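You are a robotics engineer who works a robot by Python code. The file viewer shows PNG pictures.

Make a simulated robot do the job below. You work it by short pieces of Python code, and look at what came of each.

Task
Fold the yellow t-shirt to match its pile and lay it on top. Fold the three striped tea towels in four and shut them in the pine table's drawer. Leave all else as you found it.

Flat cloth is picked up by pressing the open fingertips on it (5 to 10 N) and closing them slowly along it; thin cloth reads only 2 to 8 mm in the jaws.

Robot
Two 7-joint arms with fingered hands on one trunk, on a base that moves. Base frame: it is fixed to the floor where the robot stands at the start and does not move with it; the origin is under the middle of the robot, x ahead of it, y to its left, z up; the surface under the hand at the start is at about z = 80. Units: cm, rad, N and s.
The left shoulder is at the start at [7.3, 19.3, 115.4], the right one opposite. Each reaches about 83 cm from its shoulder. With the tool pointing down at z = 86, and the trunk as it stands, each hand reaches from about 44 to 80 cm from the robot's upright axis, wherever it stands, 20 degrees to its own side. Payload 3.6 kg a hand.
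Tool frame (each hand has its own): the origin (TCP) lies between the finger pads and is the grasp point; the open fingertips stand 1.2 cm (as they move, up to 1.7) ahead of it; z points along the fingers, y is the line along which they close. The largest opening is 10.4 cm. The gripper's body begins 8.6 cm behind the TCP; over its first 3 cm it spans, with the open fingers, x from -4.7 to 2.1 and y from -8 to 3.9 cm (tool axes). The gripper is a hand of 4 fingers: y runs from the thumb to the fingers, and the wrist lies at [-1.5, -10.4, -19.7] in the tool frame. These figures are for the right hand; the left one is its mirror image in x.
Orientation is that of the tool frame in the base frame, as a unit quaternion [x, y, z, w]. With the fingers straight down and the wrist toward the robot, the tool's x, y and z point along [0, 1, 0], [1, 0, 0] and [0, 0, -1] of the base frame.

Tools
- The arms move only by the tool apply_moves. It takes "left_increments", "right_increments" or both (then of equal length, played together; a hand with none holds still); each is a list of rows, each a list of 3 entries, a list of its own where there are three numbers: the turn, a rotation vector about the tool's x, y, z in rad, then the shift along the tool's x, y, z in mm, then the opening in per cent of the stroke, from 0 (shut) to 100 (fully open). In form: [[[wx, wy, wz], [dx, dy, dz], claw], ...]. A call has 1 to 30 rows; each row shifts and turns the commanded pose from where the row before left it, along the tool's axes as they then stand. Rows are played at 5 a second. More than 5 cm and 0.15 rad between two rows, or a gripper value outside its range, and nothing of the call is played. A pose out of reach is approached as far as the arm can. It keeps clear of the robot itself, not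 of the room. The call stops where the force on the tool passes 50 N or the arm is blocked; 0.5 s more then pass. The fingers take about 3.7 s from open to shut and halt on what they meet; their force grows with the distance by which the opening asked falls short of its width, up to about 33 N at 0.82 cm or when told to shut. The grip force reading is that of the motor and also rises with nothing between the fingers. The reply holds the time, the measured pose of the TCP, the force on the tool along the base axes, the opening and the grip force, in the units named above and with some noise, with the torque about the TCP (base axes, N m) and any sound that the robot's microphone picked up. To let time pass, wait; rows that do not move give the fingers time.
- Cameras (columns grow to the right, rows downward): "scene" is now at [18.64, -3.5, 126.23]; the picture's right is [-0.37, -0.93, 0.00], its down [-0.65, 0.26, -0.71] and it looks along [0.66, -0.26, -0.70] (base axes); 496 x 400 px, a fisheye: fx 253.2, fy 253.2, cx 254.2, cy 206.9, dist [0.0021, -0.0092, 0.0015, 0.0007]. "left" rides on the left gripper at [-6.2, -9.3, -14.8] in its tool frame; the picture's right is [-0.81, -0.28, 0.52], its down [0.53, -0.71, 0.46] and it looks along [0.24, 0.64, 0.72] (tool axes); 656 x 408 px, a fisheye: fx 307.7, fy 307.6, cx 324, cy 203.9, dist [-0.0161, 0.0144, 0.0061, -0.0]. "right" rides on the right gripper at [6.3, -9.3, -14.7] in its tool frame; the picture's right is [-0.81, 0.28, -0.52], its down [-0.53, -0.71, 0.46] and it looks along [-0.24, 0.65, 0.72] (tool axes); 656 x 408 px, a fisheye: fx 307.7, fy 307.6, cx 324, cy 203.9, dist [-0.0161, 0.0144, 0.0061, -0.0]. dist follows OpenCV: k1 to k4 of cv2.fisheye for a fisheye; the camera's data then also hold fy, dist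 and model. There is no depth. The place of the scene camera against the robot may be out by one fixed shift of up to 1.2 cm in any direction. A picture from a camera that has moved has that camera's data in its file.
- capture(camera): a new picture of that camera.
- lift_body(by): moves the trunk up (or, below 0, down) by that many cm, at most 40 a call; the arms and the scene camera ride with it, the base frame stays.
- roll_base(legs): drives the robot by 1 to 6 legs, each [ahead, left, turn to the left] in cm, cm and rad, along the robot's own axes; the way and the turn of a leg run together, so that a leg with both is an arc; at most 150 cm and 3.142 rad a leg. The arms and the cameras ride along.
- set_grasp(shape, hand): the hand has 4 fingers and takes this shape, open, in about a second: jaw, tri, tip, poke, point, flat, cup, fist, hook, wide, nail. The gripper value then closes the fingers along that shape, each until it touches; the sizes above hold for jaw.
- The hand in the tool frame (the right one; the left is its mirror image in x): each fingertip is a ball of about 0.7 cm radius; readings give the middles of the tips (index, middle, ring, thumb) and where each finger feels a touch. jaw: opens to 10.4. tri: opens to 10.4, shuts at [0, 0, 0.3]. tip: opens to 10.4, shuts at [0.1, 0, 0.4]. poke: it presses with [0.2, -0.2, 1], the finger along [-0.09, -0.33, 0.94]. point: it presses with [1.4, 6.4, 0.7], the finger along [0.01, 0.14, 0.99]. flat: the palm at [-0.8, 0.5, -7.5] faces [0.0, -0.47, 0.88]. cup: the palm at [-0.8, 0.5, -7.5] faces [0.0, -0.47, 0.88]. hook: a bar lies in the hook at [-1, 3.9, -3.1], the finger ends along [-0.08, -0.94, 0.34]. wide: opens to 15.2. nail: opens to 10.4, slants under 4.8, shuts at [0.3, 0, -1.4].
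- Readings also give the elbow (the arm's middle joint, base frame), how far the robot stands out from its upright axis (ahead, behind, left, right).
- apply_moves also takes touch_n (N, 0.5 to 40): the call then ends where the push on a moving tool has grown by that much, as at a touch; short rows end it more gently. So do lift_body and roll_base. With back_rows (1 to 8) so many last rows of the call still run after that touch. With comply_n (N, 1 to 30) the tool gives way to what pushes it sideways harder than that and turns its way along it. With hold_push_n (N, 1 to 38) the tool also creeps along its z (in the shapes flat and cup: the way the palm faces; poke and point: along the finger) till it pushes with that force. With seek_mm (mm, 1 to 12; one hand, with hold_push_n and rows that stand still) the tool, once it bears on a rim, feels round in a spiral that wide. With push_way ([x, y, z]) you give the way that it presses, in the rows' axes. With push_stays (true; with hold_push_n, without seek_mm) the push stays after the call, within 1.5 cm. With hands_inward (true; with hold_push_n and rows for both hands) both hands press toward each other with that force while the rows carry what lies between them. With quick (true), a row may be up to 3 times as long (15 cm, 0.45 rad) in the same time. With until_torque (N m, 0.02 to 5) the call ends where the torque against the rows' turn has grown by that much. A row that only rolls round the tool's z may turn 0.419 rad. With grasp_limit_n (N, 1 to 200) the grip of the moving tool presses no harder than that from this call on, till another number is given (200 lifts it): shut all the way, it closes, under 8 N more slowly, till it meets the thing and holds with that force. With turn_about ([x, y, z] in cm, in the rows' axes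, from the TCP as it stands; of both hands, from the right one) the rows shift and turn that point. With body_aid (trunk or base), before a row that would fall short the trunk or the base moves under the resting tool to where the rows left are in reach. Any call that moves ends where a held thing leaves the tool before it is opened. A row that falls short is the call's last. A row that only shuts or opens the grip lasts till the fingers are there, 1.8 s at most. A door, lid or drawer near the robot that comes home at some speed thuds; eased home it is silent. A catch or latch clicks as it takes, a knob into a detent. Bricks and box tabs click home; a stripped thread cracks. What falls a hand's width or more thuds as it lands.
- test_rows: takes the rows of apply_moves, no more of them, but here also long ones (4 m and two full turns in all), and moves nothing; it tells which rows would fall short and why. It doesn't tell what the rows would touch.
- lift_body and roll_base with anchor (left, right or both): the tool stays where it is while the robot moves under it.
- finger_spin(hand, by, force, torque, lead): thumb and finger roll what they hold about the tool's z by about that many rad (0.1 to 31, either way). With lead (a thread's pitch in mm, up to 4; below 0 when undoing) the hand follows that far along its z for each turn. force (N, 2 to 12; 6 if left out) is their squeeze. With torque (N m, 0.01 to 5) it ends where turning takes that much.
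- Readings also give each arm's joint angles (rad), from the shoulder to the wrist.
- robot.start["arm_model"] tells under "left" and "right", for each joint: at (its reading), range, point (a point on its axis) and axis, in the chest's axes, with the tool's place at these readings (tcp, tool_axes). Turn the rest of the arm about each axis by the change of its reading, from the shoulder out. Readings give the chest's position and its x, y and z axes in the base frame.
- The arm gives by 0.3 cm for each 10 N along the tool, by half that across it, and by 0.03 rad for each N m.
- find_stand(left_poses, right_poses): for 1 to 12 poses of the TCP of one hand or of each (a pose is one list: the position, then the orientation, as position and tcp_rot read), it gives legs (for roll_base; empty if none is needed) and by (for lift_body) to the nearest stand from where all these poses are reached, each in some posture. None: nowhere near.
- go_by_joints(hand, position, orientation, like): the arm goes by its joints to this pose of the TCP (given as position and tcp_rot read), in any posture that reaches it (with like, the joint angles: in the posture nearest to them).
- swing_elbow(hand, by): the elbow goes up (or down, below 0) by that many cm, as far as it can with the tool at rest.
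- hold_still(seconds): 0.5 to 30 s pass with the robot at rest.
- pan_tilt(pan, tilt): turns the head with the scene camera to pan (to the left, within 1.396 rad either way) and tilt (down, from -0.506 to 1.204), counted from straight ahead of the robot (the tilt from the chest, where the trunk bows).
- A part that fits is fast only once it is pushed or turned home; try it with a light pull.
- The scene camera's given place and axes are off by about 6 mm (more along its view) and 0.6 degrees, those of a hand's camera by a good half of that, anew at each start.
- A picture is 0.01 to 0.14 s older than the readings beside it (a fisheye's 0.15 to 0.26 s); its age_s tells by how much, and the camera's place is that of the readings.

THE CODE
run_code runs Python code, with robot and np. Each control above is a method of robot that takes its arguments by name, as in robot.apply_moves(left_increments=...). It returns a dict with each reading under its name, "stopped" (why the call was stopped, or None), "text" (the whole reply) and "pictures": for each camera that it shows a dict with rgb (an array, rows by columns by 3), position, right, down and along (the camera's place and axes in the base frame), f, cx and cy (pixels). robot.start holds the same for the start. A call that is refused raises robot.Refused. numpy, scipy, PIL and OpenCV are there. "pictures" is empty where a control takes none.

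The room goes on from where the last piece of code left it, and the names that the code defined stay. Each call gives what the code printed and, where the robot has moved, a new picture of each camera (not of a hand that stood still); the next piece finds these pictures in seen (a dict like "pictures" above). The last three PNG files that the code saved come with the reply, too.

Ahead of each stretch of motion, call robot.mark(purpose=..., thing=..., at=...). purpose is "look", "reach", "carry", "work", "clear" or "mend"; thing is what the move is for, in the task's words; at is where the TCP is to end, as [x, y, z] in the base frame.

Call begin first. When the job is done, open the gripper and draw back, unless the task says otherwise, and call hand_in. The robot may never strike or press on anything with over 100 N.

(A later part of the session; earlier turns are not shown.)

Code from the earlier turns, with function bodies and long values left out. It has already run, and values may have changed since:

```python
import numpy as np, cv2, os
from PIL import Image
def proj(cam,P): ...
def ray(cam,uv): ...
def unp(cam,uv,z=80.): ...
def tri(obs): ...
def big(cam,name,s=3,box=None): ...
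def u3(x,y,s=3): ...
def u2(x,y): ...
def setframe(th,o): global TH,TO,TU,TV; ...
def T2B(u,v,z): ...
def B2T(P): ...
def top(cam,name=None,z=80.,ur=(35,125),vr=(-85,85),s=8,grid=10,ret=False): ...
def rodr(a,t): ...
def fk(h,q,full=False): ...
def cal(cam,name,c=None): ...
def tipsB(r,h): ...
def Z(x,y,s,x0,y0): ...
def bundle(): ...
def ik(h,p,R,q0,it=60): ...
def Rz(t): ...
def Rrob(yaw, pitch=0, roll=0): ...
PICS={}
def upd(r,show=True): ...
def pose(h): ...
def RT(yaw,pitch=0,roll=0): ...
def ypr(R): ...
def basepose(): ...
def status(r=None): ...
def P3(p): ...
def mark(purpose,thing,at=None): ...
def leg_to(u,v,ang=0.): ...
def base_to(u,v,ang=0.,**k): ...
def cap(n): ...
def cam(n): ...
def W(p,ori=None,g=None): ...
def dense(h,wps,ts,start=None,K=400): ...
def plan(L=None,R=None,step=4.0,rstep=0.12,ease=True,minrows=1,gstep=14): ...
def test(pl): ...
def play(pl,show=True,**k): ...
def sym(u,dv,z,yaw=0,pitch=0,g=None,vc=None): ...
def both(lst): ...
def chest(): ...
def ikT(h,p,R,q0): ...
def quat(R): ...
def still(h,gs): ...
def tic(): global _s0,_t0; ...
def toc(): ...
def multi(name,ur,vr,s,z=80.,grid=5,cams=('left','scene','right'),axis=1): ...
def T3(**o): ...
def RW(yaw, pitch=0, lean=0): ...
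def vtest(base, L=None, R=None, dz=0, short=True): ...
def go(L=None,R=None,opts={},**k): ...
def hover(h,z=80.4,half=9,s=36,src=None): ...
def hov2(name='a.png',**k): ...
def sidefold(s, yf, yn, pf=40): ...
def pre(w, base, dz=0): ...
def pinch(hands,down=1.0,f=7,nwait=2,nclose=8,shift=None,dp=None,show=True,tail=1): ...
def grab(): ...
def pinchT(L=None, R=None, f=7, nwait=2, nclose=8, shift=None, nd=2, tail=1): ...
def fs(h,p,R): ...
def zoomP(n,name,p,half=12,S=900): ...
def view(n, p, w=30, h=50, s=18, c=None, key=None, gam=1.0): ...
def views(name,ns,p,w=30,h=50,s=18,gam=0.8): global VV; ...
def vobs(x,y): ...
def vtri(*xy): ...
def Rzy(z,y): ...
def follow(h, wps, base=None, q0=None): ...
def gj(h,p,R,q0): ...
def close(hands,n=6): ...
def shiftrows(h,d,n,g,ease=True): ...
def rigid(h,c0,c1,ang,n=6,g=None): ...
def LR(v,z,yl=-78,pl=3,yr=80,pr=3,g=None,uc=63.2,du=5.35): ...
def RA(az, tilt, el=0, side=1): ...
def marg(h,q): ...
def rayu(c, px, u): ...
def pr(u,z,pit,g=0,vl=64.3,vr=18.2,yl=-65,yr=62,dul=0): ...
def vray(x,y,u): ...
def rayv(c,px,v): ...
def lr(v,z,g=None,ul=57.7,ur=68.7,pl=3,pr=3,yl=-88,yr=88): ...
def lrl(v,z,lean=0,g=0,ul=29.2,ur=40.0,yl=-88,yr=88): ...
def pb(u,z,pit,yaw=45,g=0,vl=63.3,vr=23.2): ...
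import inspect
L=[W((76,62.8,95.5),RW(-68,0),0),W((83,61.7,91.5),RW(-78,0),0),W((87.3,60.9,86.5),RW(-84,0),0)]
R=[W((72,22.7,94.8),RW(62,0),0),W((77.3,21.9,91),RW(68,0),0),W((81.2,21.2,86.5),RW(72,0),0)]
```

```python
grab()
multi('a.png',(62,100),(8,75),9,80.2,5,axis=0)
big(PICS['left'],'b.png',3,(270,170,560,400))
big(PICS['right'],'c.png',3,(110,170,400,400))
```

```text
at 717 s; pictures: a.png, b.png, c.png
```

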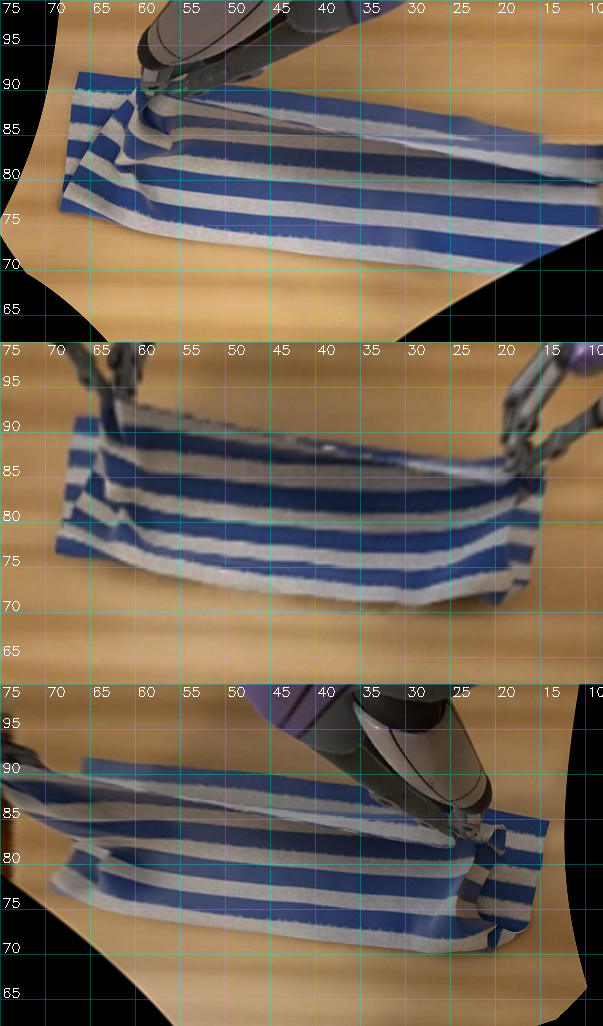

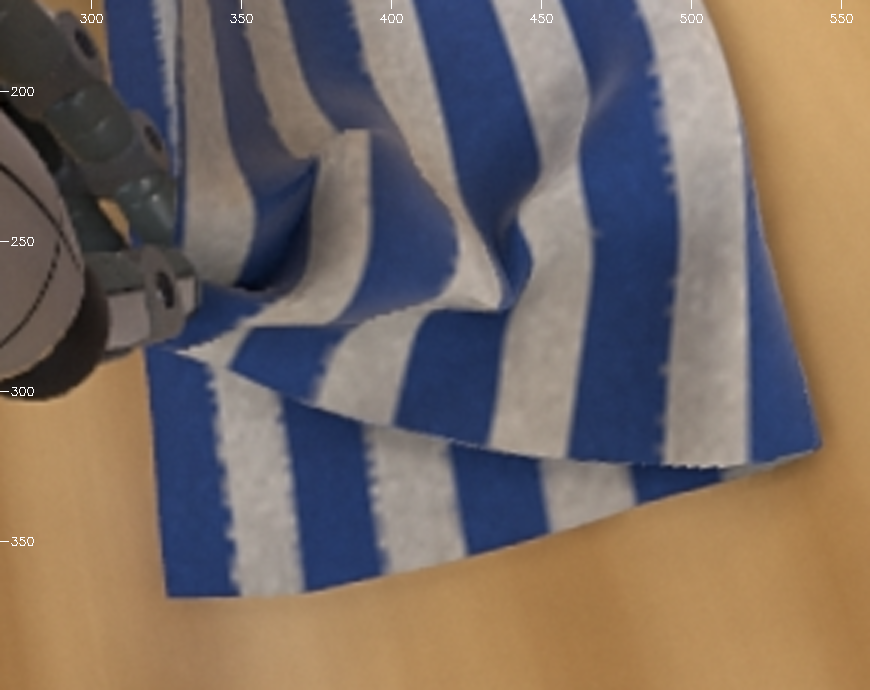

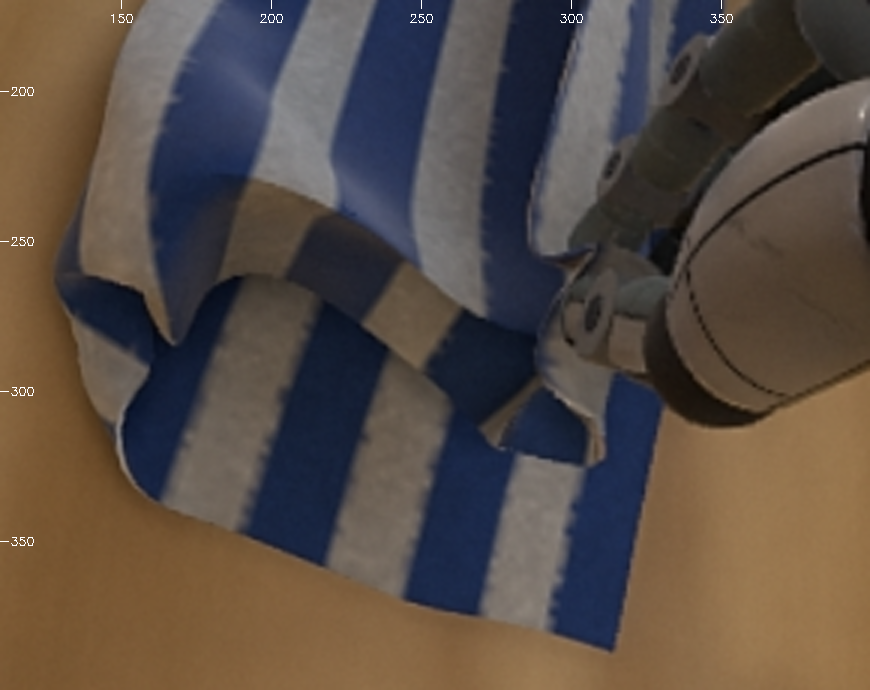

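```python
tic()
mark('work','blue striped tea towel',(90.3,60.2,82.4))
L=[W((87.2,58.2,87),RW(-85,0),0),W((87.8,58.6,87),RW(-85,0),0),W((88.6,60.6,86),RW(-86,0),0),W((90.3,60.3,82.4),RW(-88,0),0)]
R=[W((81.8,18.3,88),RW(74,0),0),W((83.2,18.7,85.2),RW(76,0),0),W((84.4,20.7,82.8),RW(78,0),0),W((84.8,20.6,82.3),RW(78,0),0)]
r=go(L=L,R=R,step=1.6)
toc()
```

```text
L [90.2 60.3 82.5] ypr [-88.  -0.  -0.] w 0.95 gf 12.0 F [-0.3 -1.   0.5] q [1.8, 0.29, -1.32, 0.57, 1.92, -1.26, -1.4] elb [ 63.  76. 107.]
  R [84.8 20.6 82.4] ypr [78.  0.  0.] w 0.55 gf 11.7 F [-0.7  0.3  1.2] q [1.6, 0.73, -0.99, 0.85, 1.79, -1.4, -1.43] elb [ 56.  12. 105.]
  base [ 2.5787e+01  5.1185e+01 -8.0000e-03] t 719.5 chest [ 31.6  51.  116.1]
wall 7 s for sim 2.5 s; now 12:08
at 719 s; pictures: scene, right, left
```

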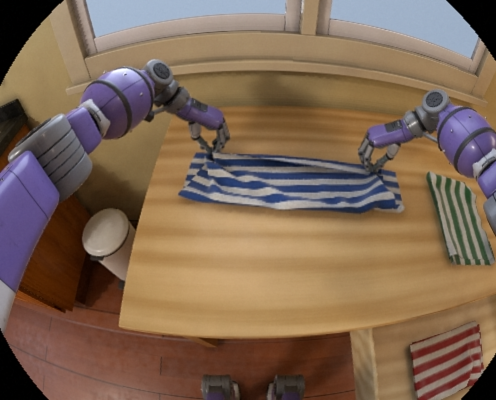

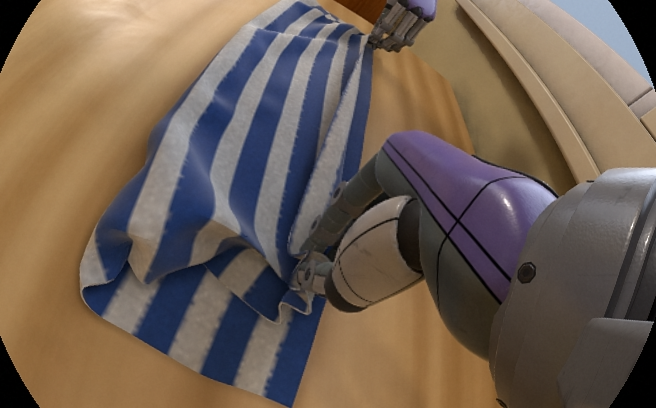

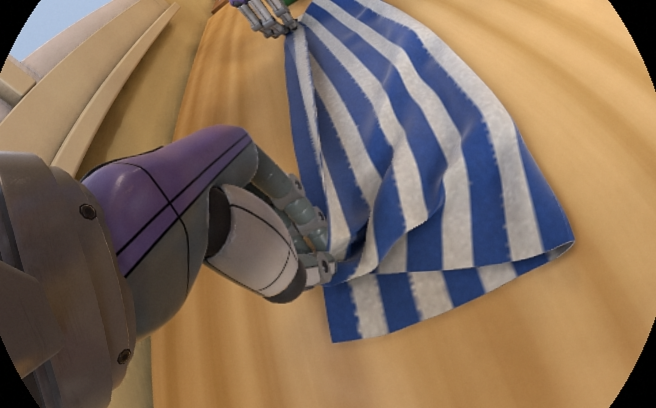

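```python
grab()
multi('a.png',(62,100),(8,75),9,80.2,5,axis=0)
big(PICS['left'],'b.png',3,(270,130,600,400))
big(PICS['right'],'c.png',3,(60,130,400,400))
```

```text
at 719 s; pictures: a.png, b.png, c.png
```

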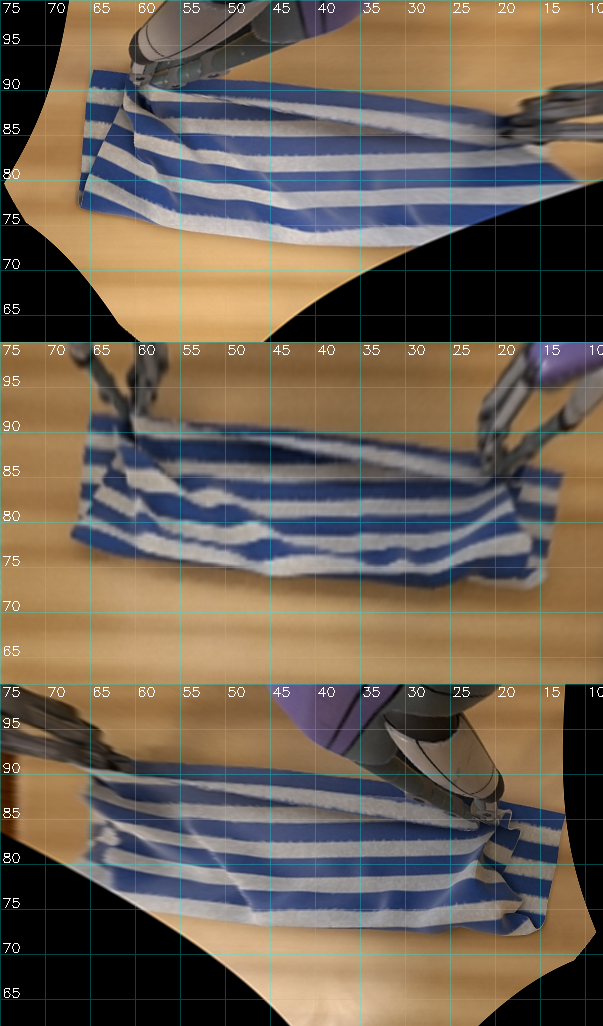

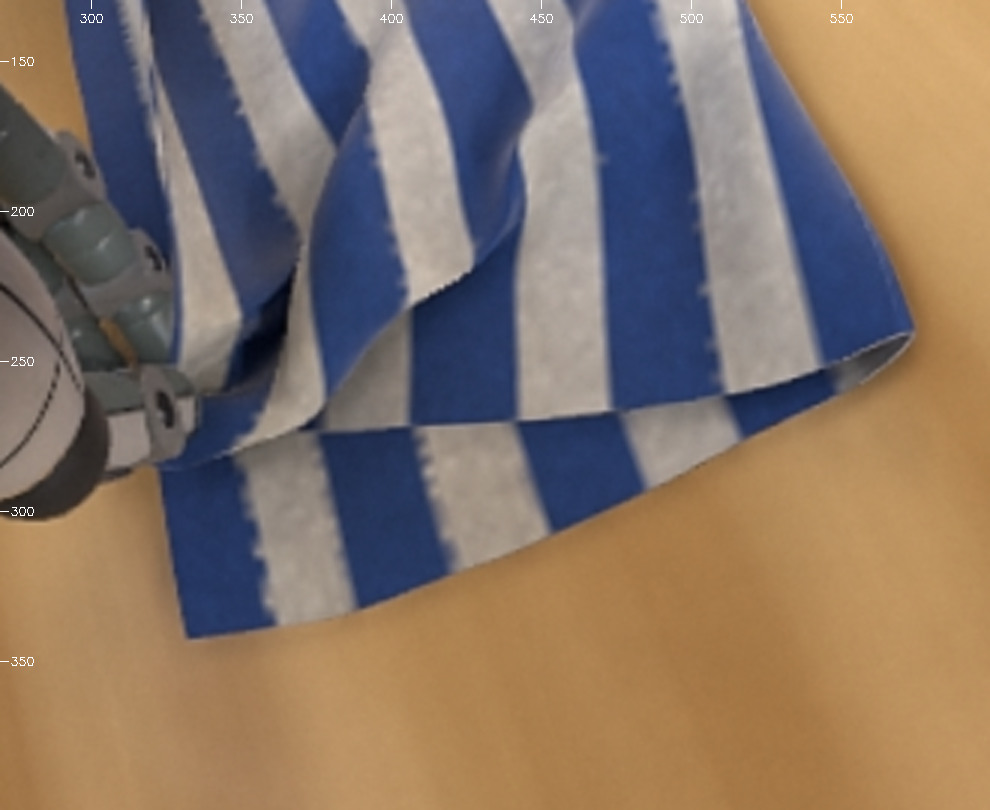

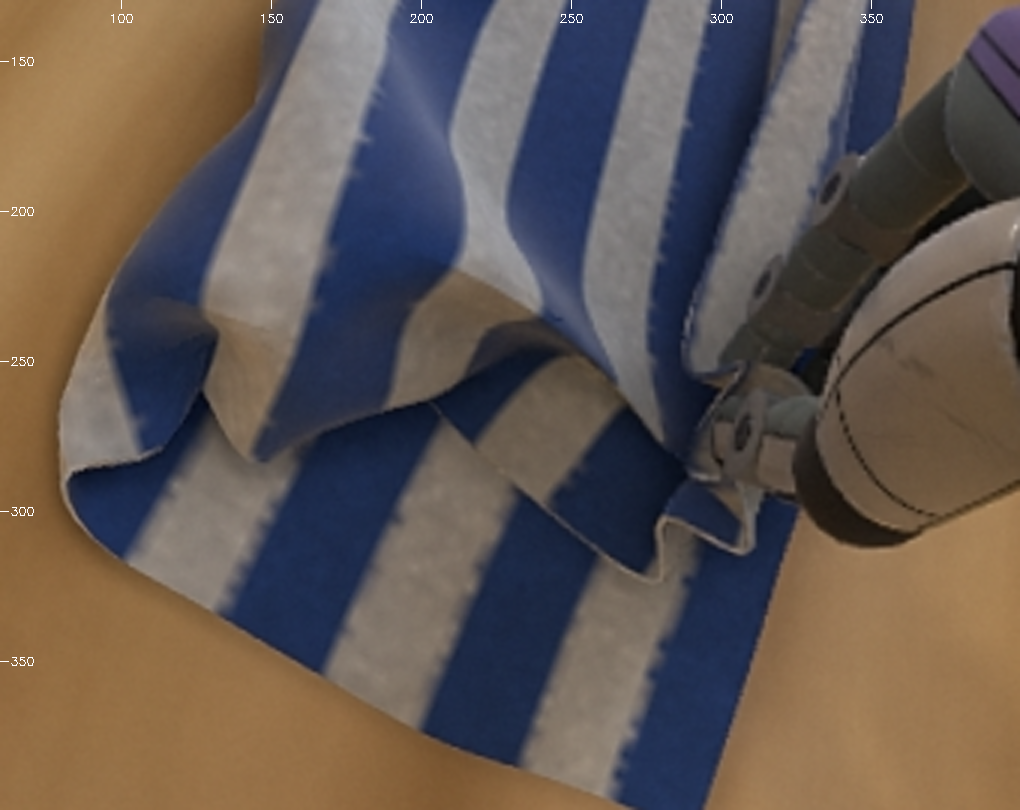

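```python
tic()
mark('work','blue striped tea towel',(90.3,59,82.2))
L=[W((90.3,59.0,82.3),RW(-88,0),0)]
R=[W((85.5,19.0,82.2),RW(80,0),0)]
r=go(L=L,R=R,step=0.8)
mark('clear','blue striped tea towel',(80,66,93))
L=[W((90.2,60.0,82.1),RW(-88,0),16),W((90.0,61.5,82.1),RW(-88,0),32),W((89.6,64.5,82.8),RW(-88,0),36),W((88,67,86.5),RW(-84,0),40),W((81,66,93),RW(-75,0),50)]
R=[W((85.4,18.0,82.0),RW(80,0),16),W((85.2,16.5,82.0),RW(80,0),32),W((84.7,13.5,82.8),RW(80,0),36),W((83.5,11.5,86.5),RW(78,0),40),W((78,13,93),RW(72,0),50)]
r=go(L=L,R=R,step=2.0,gstep=6)
toc()
```

```text
L [90.3 59.  82.2] ypr [-88.   0.   0.] w 0.97 gf 12.2 F [-0.5 -1.3  0.8] q [1.79, 0.25, -1.32, 0.54, 1.92, -1.25, -1.4] elb [ 64.  75. 107.]
  R [85.5 19.  82.2] ypr [80. -0.  0.] w 0.55 gf 11.9 F [-1.   1.3  0.9] q [1.65, 0.68, -0.99, 0.67, 1.78, -1.46, -1.55] elb [ 57.  14. 106.]
  base [ 2.5787e+01  5.1185e+01 -8.0000e-03] t 720.7 chest [ 31.6  51.  116.1]
  L [80.9 66.2 93. ] ypr [-75.  -0.   0.] w 5.14 gf 0.1 F [-0.2  0.2 -0.2] q [1.9, 0.89, -1.38, 1.57, 1.86, -1.11, -0.72] elb [ 55.  92. 112.]
  R [78.  12.9 92.9] ypr [72. -0.  0.] w 5.12 gf 0.0 F [-1.1 -1.1  0.5] q [1.61, 1.12, -0.92, 1.24, 1.92, -1.48, -1.22] elb [ 48.   4. 110.]
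  base [ 2.5787e+01  5.1185e+01 -8.0000e-03] t 724.4 chest [ 31.6  51.1 116.1]
wall 14 s for sim 4.9 s; now 12:08
at 724 s; pictures: scene, right, left
```

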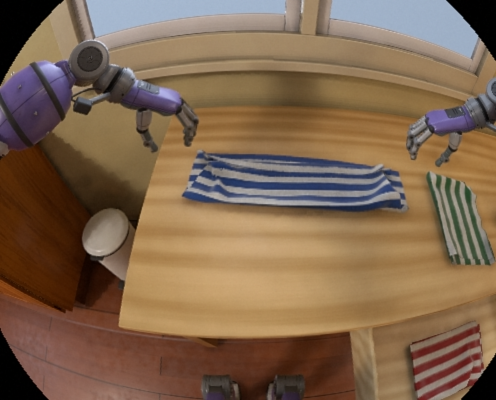

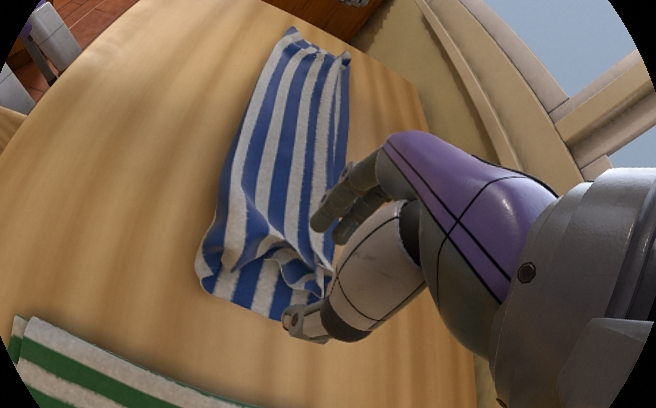

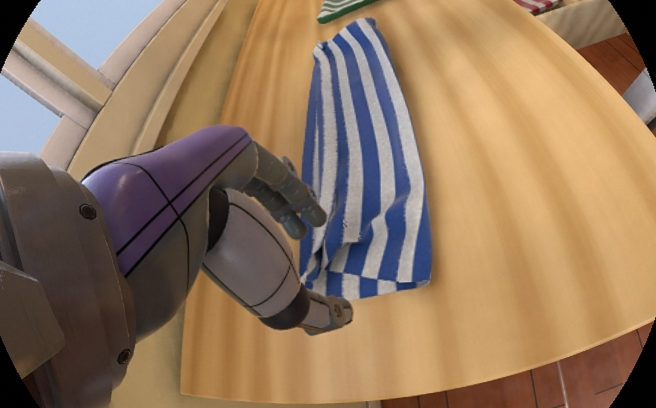

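```python
grab()
multi('a.png',(62,100),(3,75),9,80.2,5,axis=0)
big(PICS['left'],'b.png',3,(220,20,560,330))
big(PICS['right'],'c.png',3,(100,20,440,330))
```

```text
at 724 s; pictures: a.png, b.png, c.png
```

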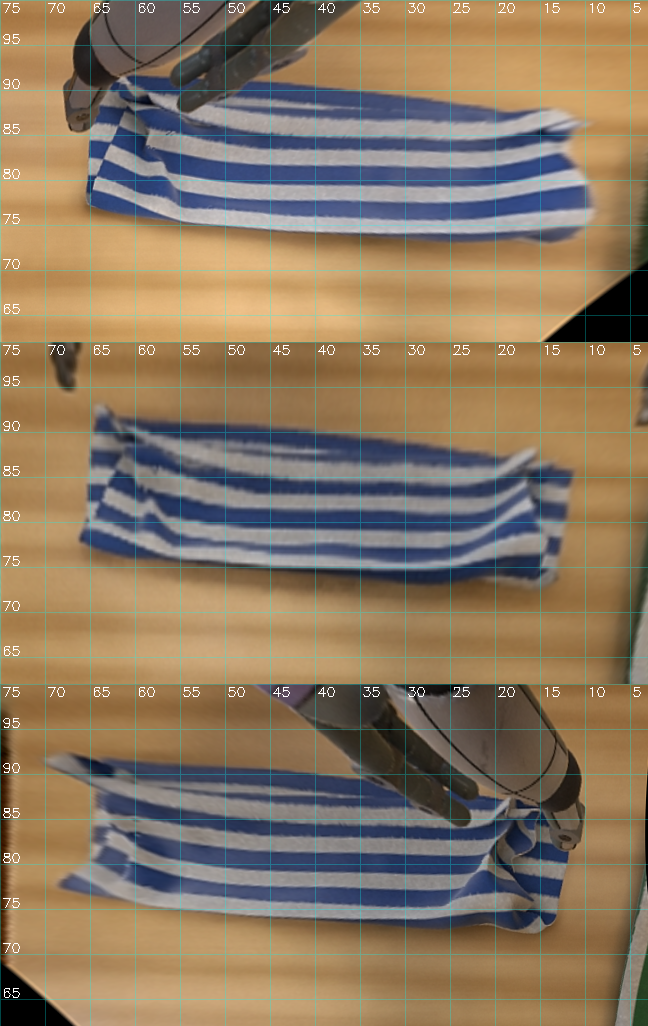

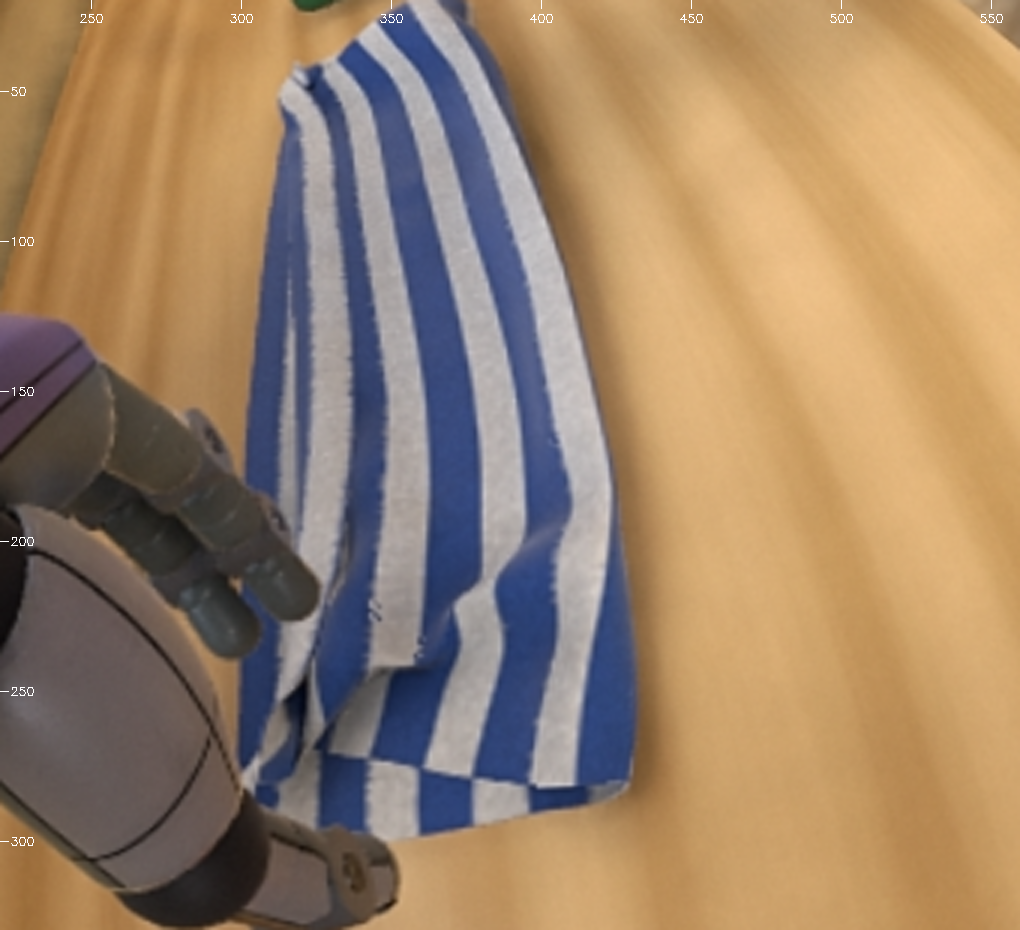

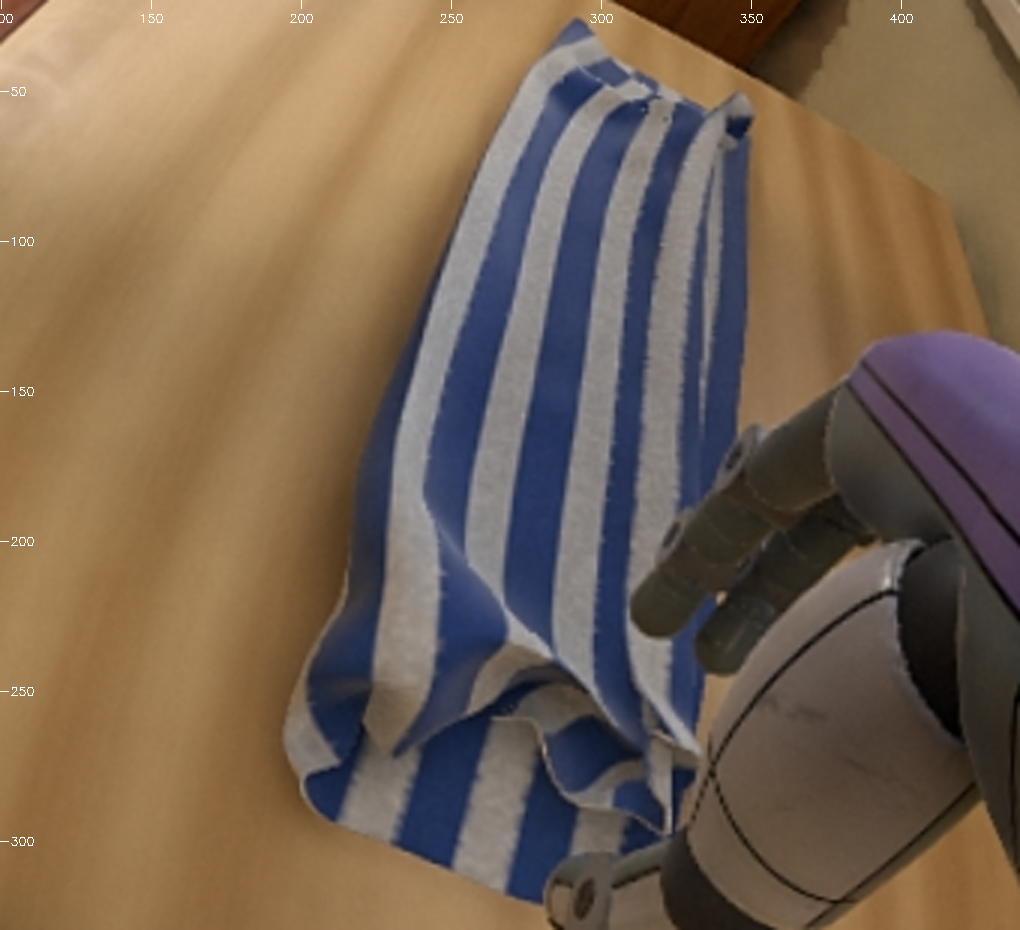

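```python
for n in ['left','right','scene']:
    ims=[robot.capture(camera=n)['pictures'][n] for i in range(4)]
    p=dict(ims[-1]); p['rgb']=np.mean([i['rgb'].astype(float) for i in ims],0).astype(np.uint8); PICS[n]=p
big(PICS['left'],'a.png',7,(285,150,400,300))
big(PICS['right'],'b.png',7,(230,170,360,320))
big(PICS['scene'],'c.png',5,(175,135,415,225))
```

```text
at 724 s; pictures: a.png, b.png, c.png
```

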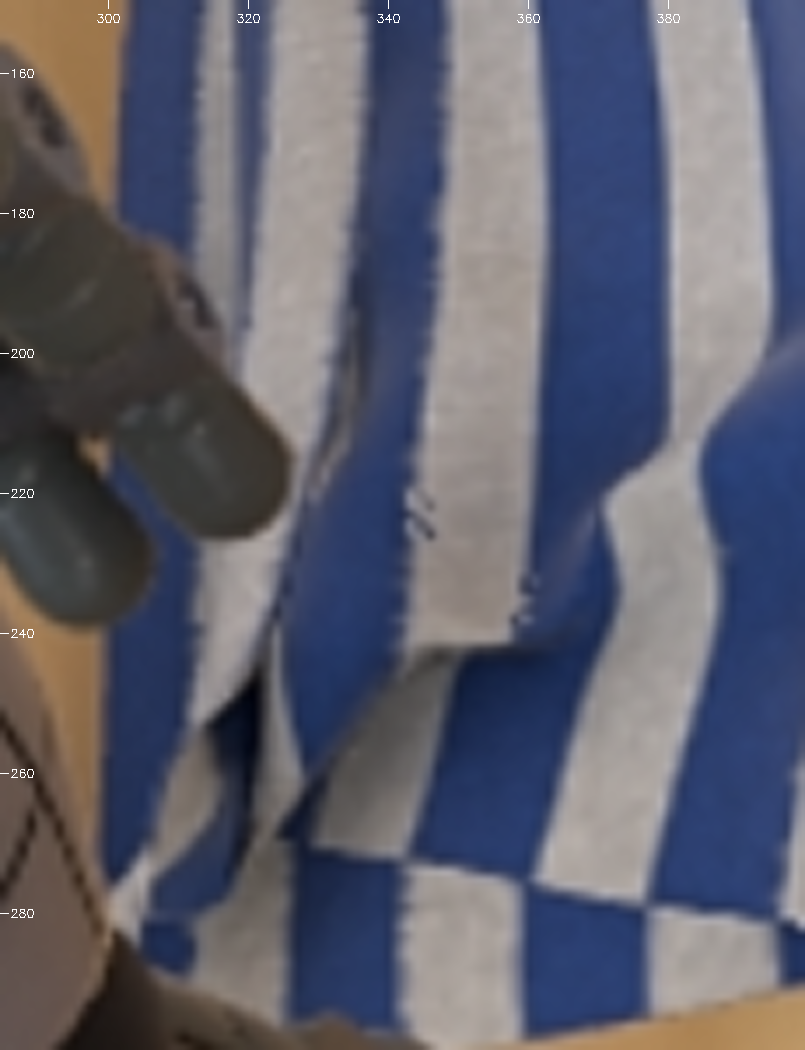

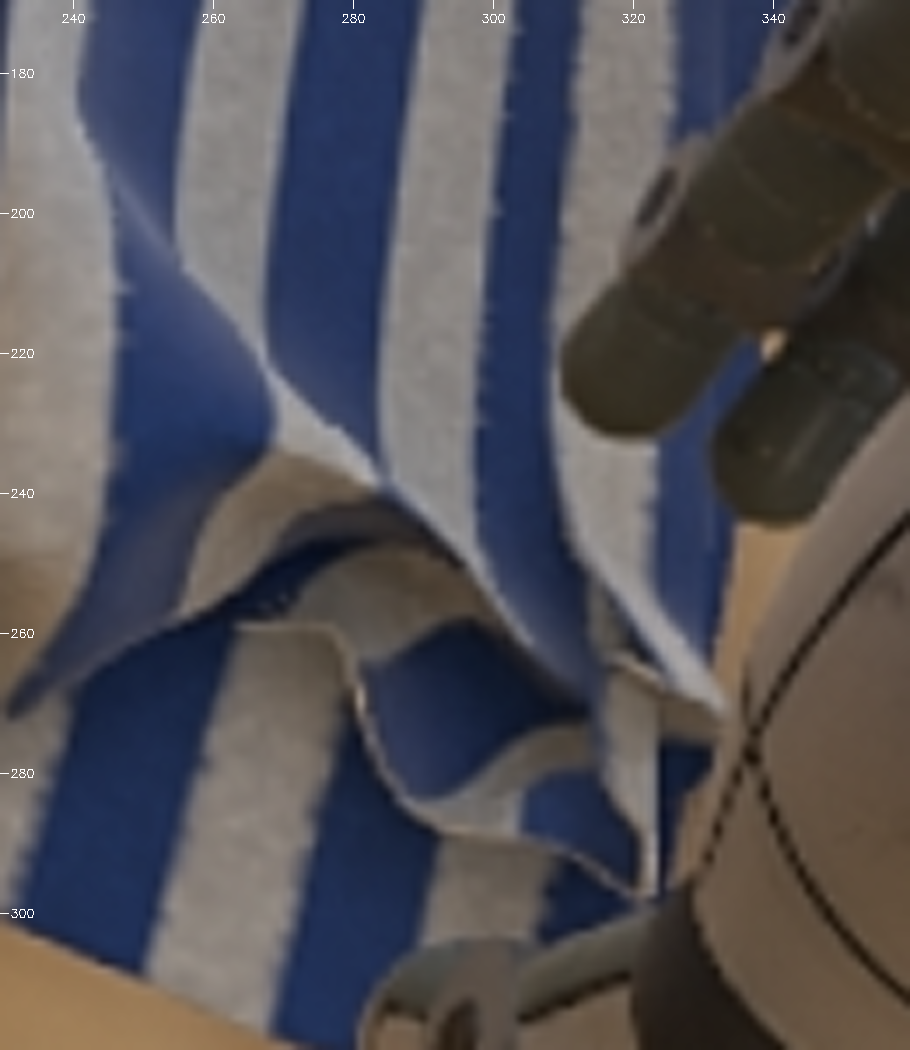

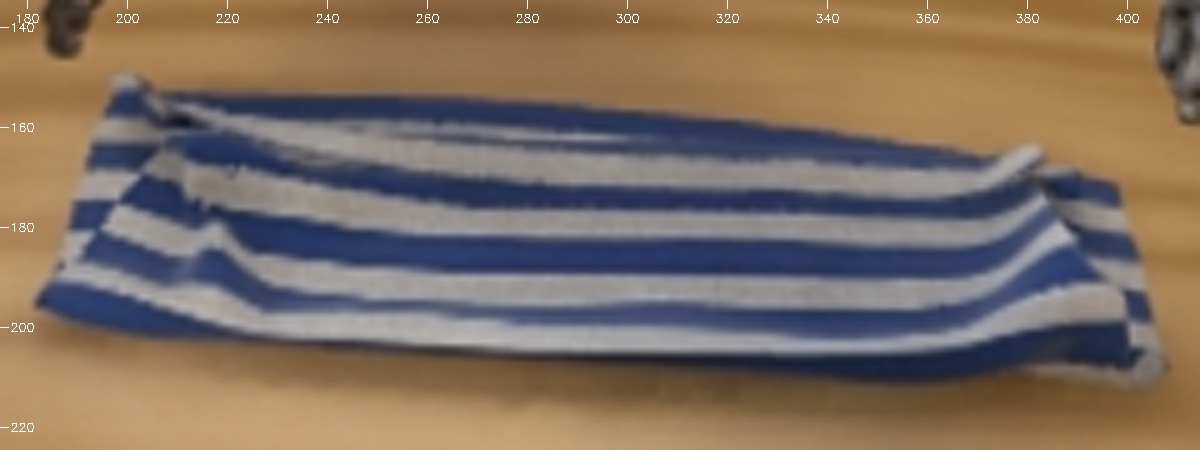

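```python
views('a.png',['left','scene','right'],(88,61,82),w=16,h=16,s=28)
views('b.png',['left','scene','right'],(83,18,82),w=16,h=16,s=28)
```

```text
at 724 s; pictures: a.png, b.png
```

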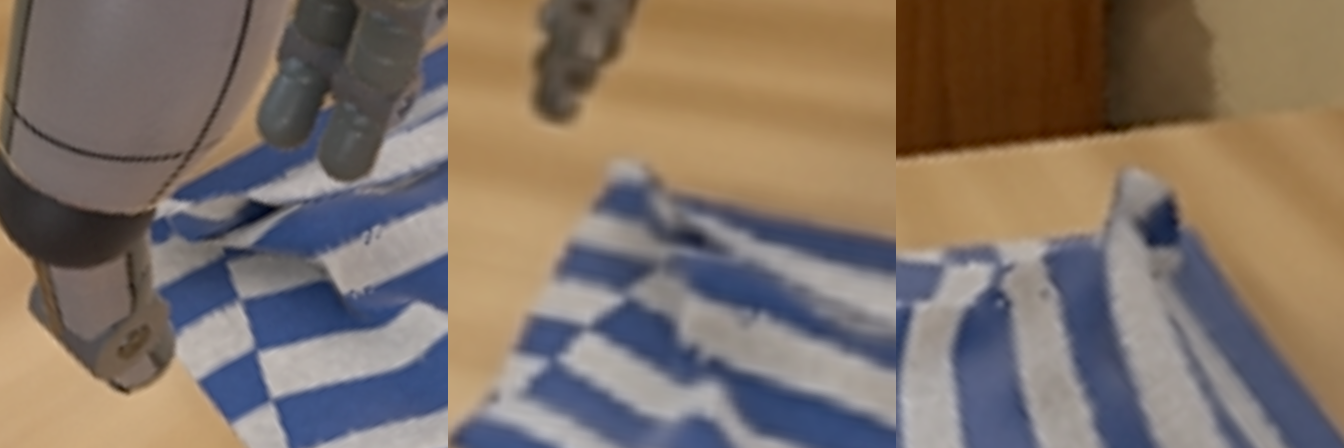

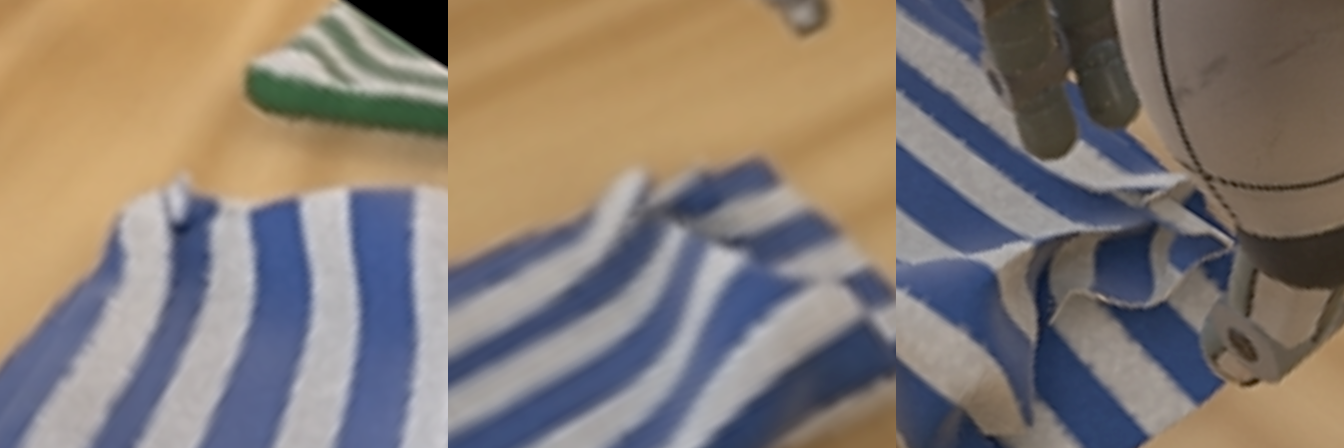

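```python
views('a.png',['left','scene','right'],(88,61,82),w=16,h=16,s=28)
print('left top'); vtri((628,165),(1130,170))
print('left ridge'); vtri((325,265),(683,330),(1003,298))
print('left edge st5'); vtri((240,300),(625,298))
print('left white near'); vtri((245,203),(672,205),(1112,225))
views('b.png',['left','scene','right'],(83,18,82),w=16,h=16,s=28)
print('right ridge top'); vtri((150,195),(635,170),(1192,180))
print('right tip'); vtri((182,180),(700,170),(1234,243))
print('wave'); vtri((335,190),(735,255),(1030,245))
print('st9 tip'); vtri((850,290),(1027,425))
```

```text
left top
[89.1 62.9 83.3] [[0.1, 0.5], [0.6, -0.2]]
left ridge
[83.9 59.3 81.1] [[8.5, 1.2], [1.2, -0.2], [4.3, -0.3]]
left edge st5
[85.7 62.  80.4] [[1.6, 0.7], [0.3, -0.7]]
left white near
[87.7 60.5 82.7] [[1.0, 2.8], [1.8, 1.3], [2.0, -1.5]]
right ridge top
[85.9 17.2 82.4] [[0.1, 0.6], [0.5, -0.2], [-0.3, -0.7]]
right tip
[85.2 14.6 81.8] [[1.0, 1.0], [0.9, -0.7], [0.4, -1.1]]
wave
[79.1 18.7 83.8] [[-0.4, 0.6], [0.1, -1.4], [-4.2, -0.1]]
st9 tip
[75.9 15.5 81.9] [[0.9, 1.7], [4.9, -1.4]]
at 724 s; pictures: a.png, b.png
```

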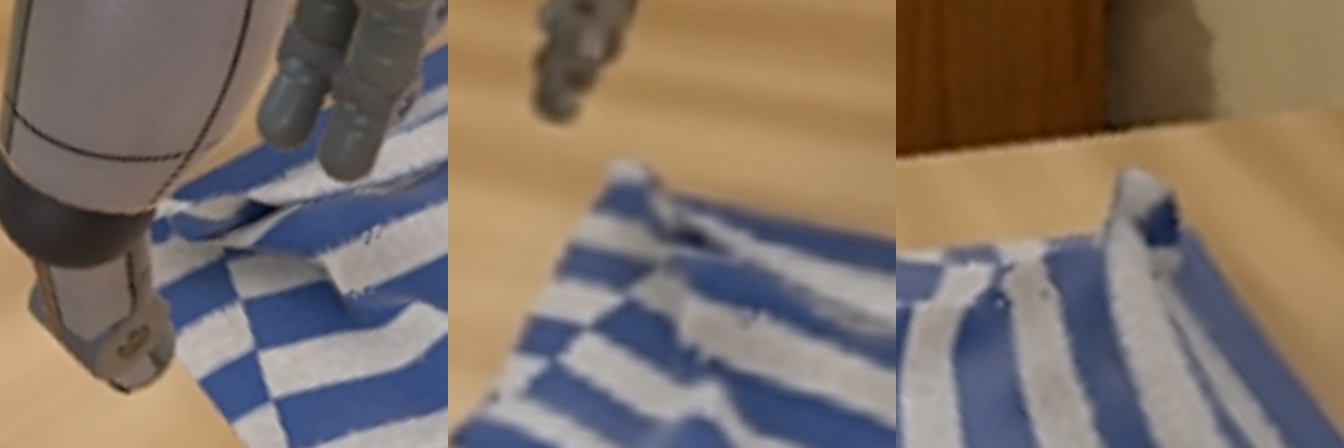

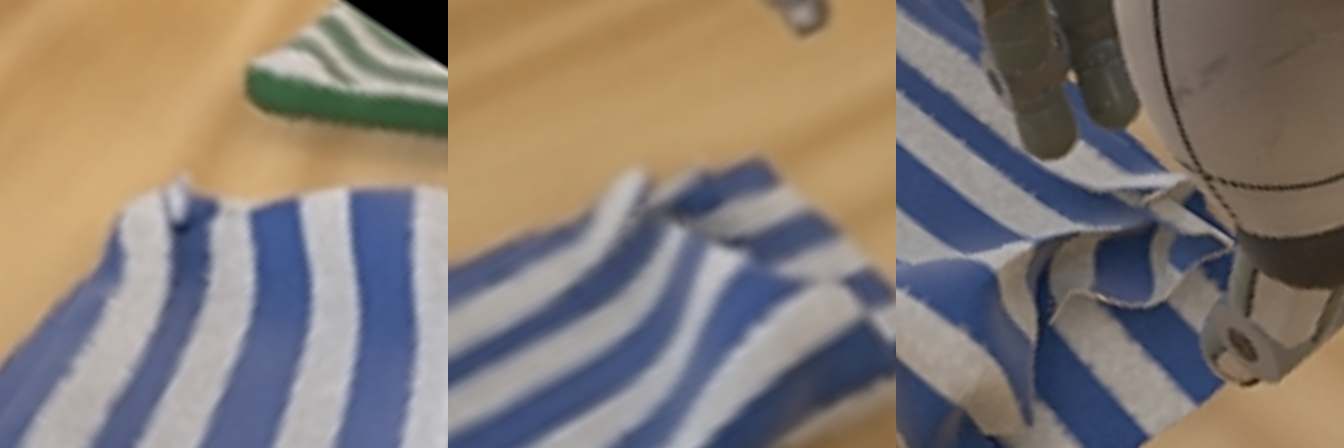

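```python
tic()
mark('mend','blue striped tea towel',(89,62.5,87))
L=[W((86,64,90.5),RW(-35,0),32),W((88.8,62.4,87),RW(-8,0),26)]
R=[W((82,14.5,90.5),RW(28,0),30),W((85,15.3,86.3),RW(-5,0),22)]
r=go(L=L,R=R,step=3,rstep=.14)
toc()
```

```text
L [88.9 62.3 87. ] ypr [-8.  0. -0.] w 2.74 gf 0.1 F [-0.3  0.2  0. ] q [1.9, 0.66, -1.57, 1.59, 0.89, -1.04, 0.98] elb [ 60.  87. 110.]
  R [85.  15.3 86.3] ypr [-5.  1.  0.] w 2.27 gf 0.1 F [-1.2 -0.5  0.7] q [1.5, 1.11, -1.07, 1.63, 0.94, -1.0, 0.66] elb [ 47.   5. 107.]
  base [ 2.5787e+01  5.1185e+01 -8.0000e-03] t 727.1 chest [ 31.6  51.  116. ]
wall 3 s for sim 2.7 s; now 12:10
at 727 s; pictures: scene, right, left
```

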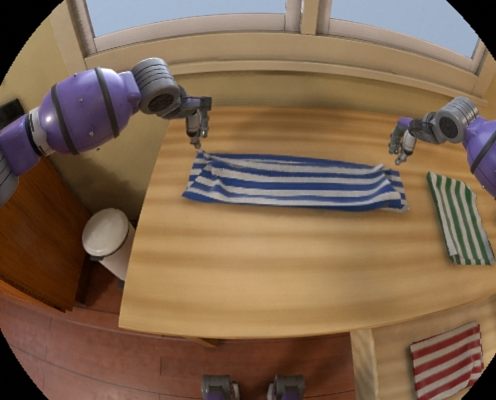

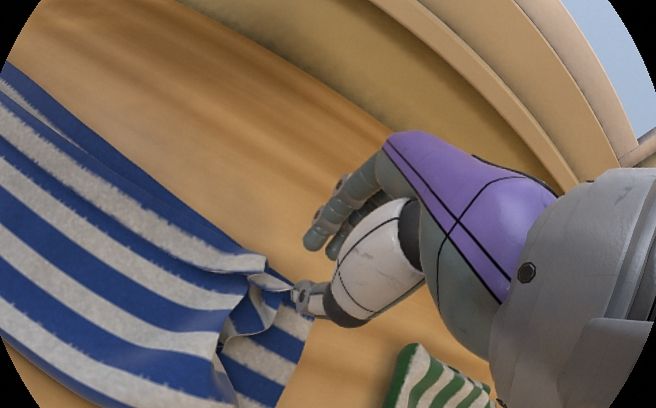

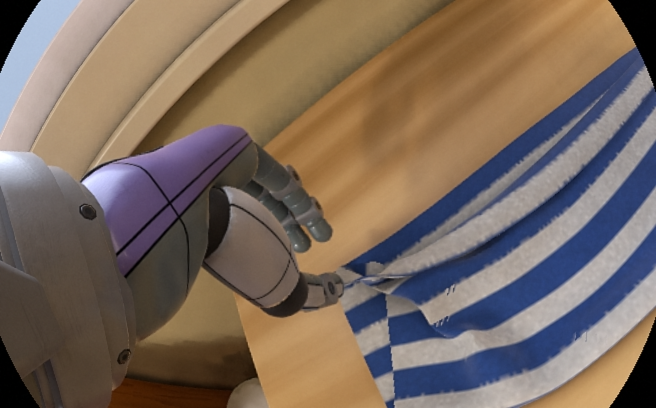

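```python
oldL,oldR,oldS=cam('left'),cam('right'),cam('scene')
grab()
big(PICS['left'],'a.png',5,(240,200,440,380))
big(PICS['right'],'b.png',5,(220,200,420,380))
```

```text
at 727 s; pictures: a.png, b.png
```

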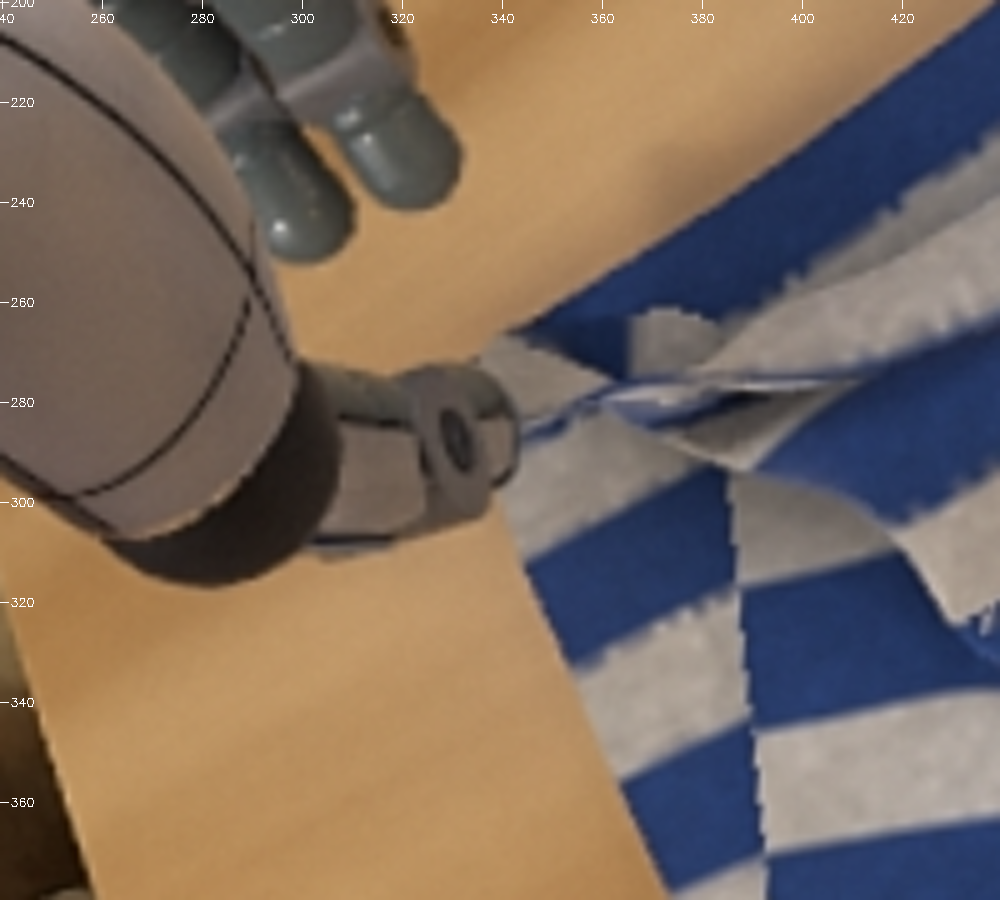

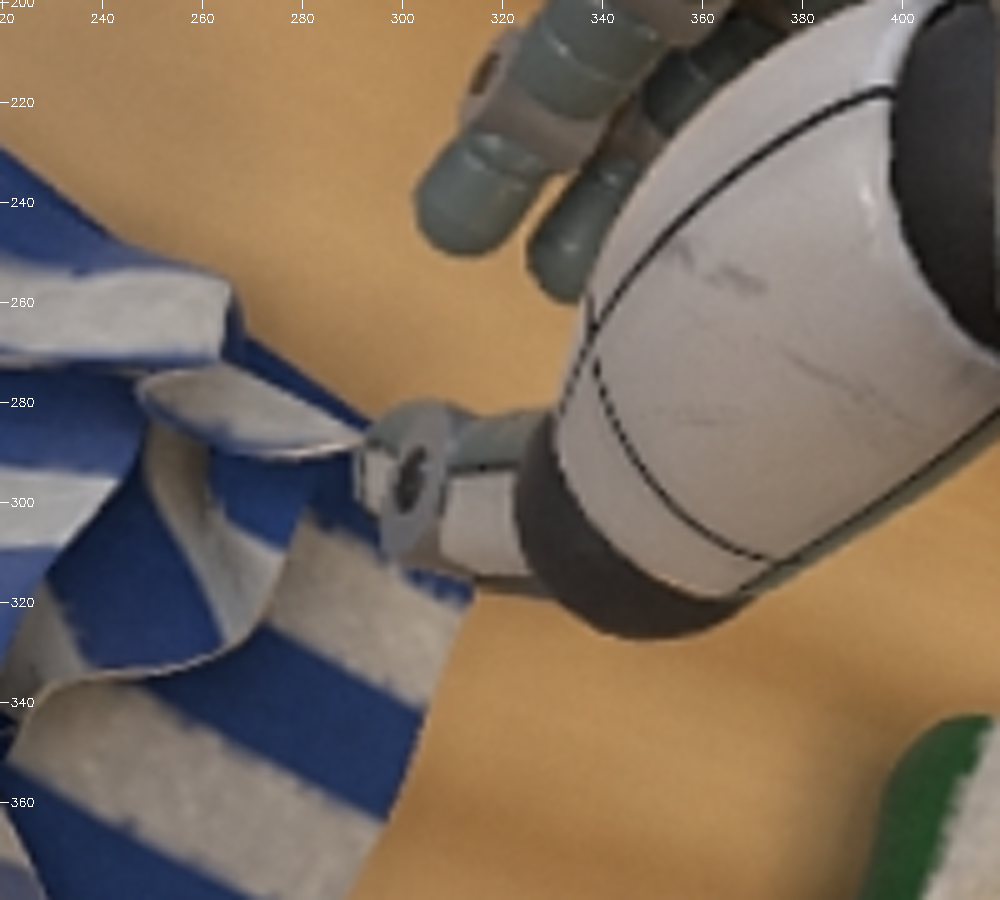

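```python
for p in [(89.1,62.9,83.3),(87.7,60.5,82.7),(89,63,81),(91.5,65,80.2)]: print(p, proj(cam('left'),P3(p)).round())
for p in [(85.9,17.2,82.4),(85.2,14.6,81.8),(85.8,12,80.2)]: print(p, proj(cam('right'),P3(p)).round())
views('a.png',[oldL,'left','scene',oldR,'right'],(88.5,62,82),w=10,h=12,s=30)
views('b.png',[oldL,'left','scene',oldR,'right'],(85,16,82),w=10,h=12,s=30)
```

```text
(89.1, 62.9, 83.3) [340. 280.]
(87.7, 60.5, 82.7) [380. 278.]
(89, 63, 81) [354. 290.]
(91.5, 65, 80.2) [326. 282.]
(85.9, 17.2, 82.4) [266. 263.]
(85.2, 14.6, 81.8) [292. 289.]
(85.8, 12, 80.2) [314. 299.]
at 727 s; pictures: a.png, b.png
```

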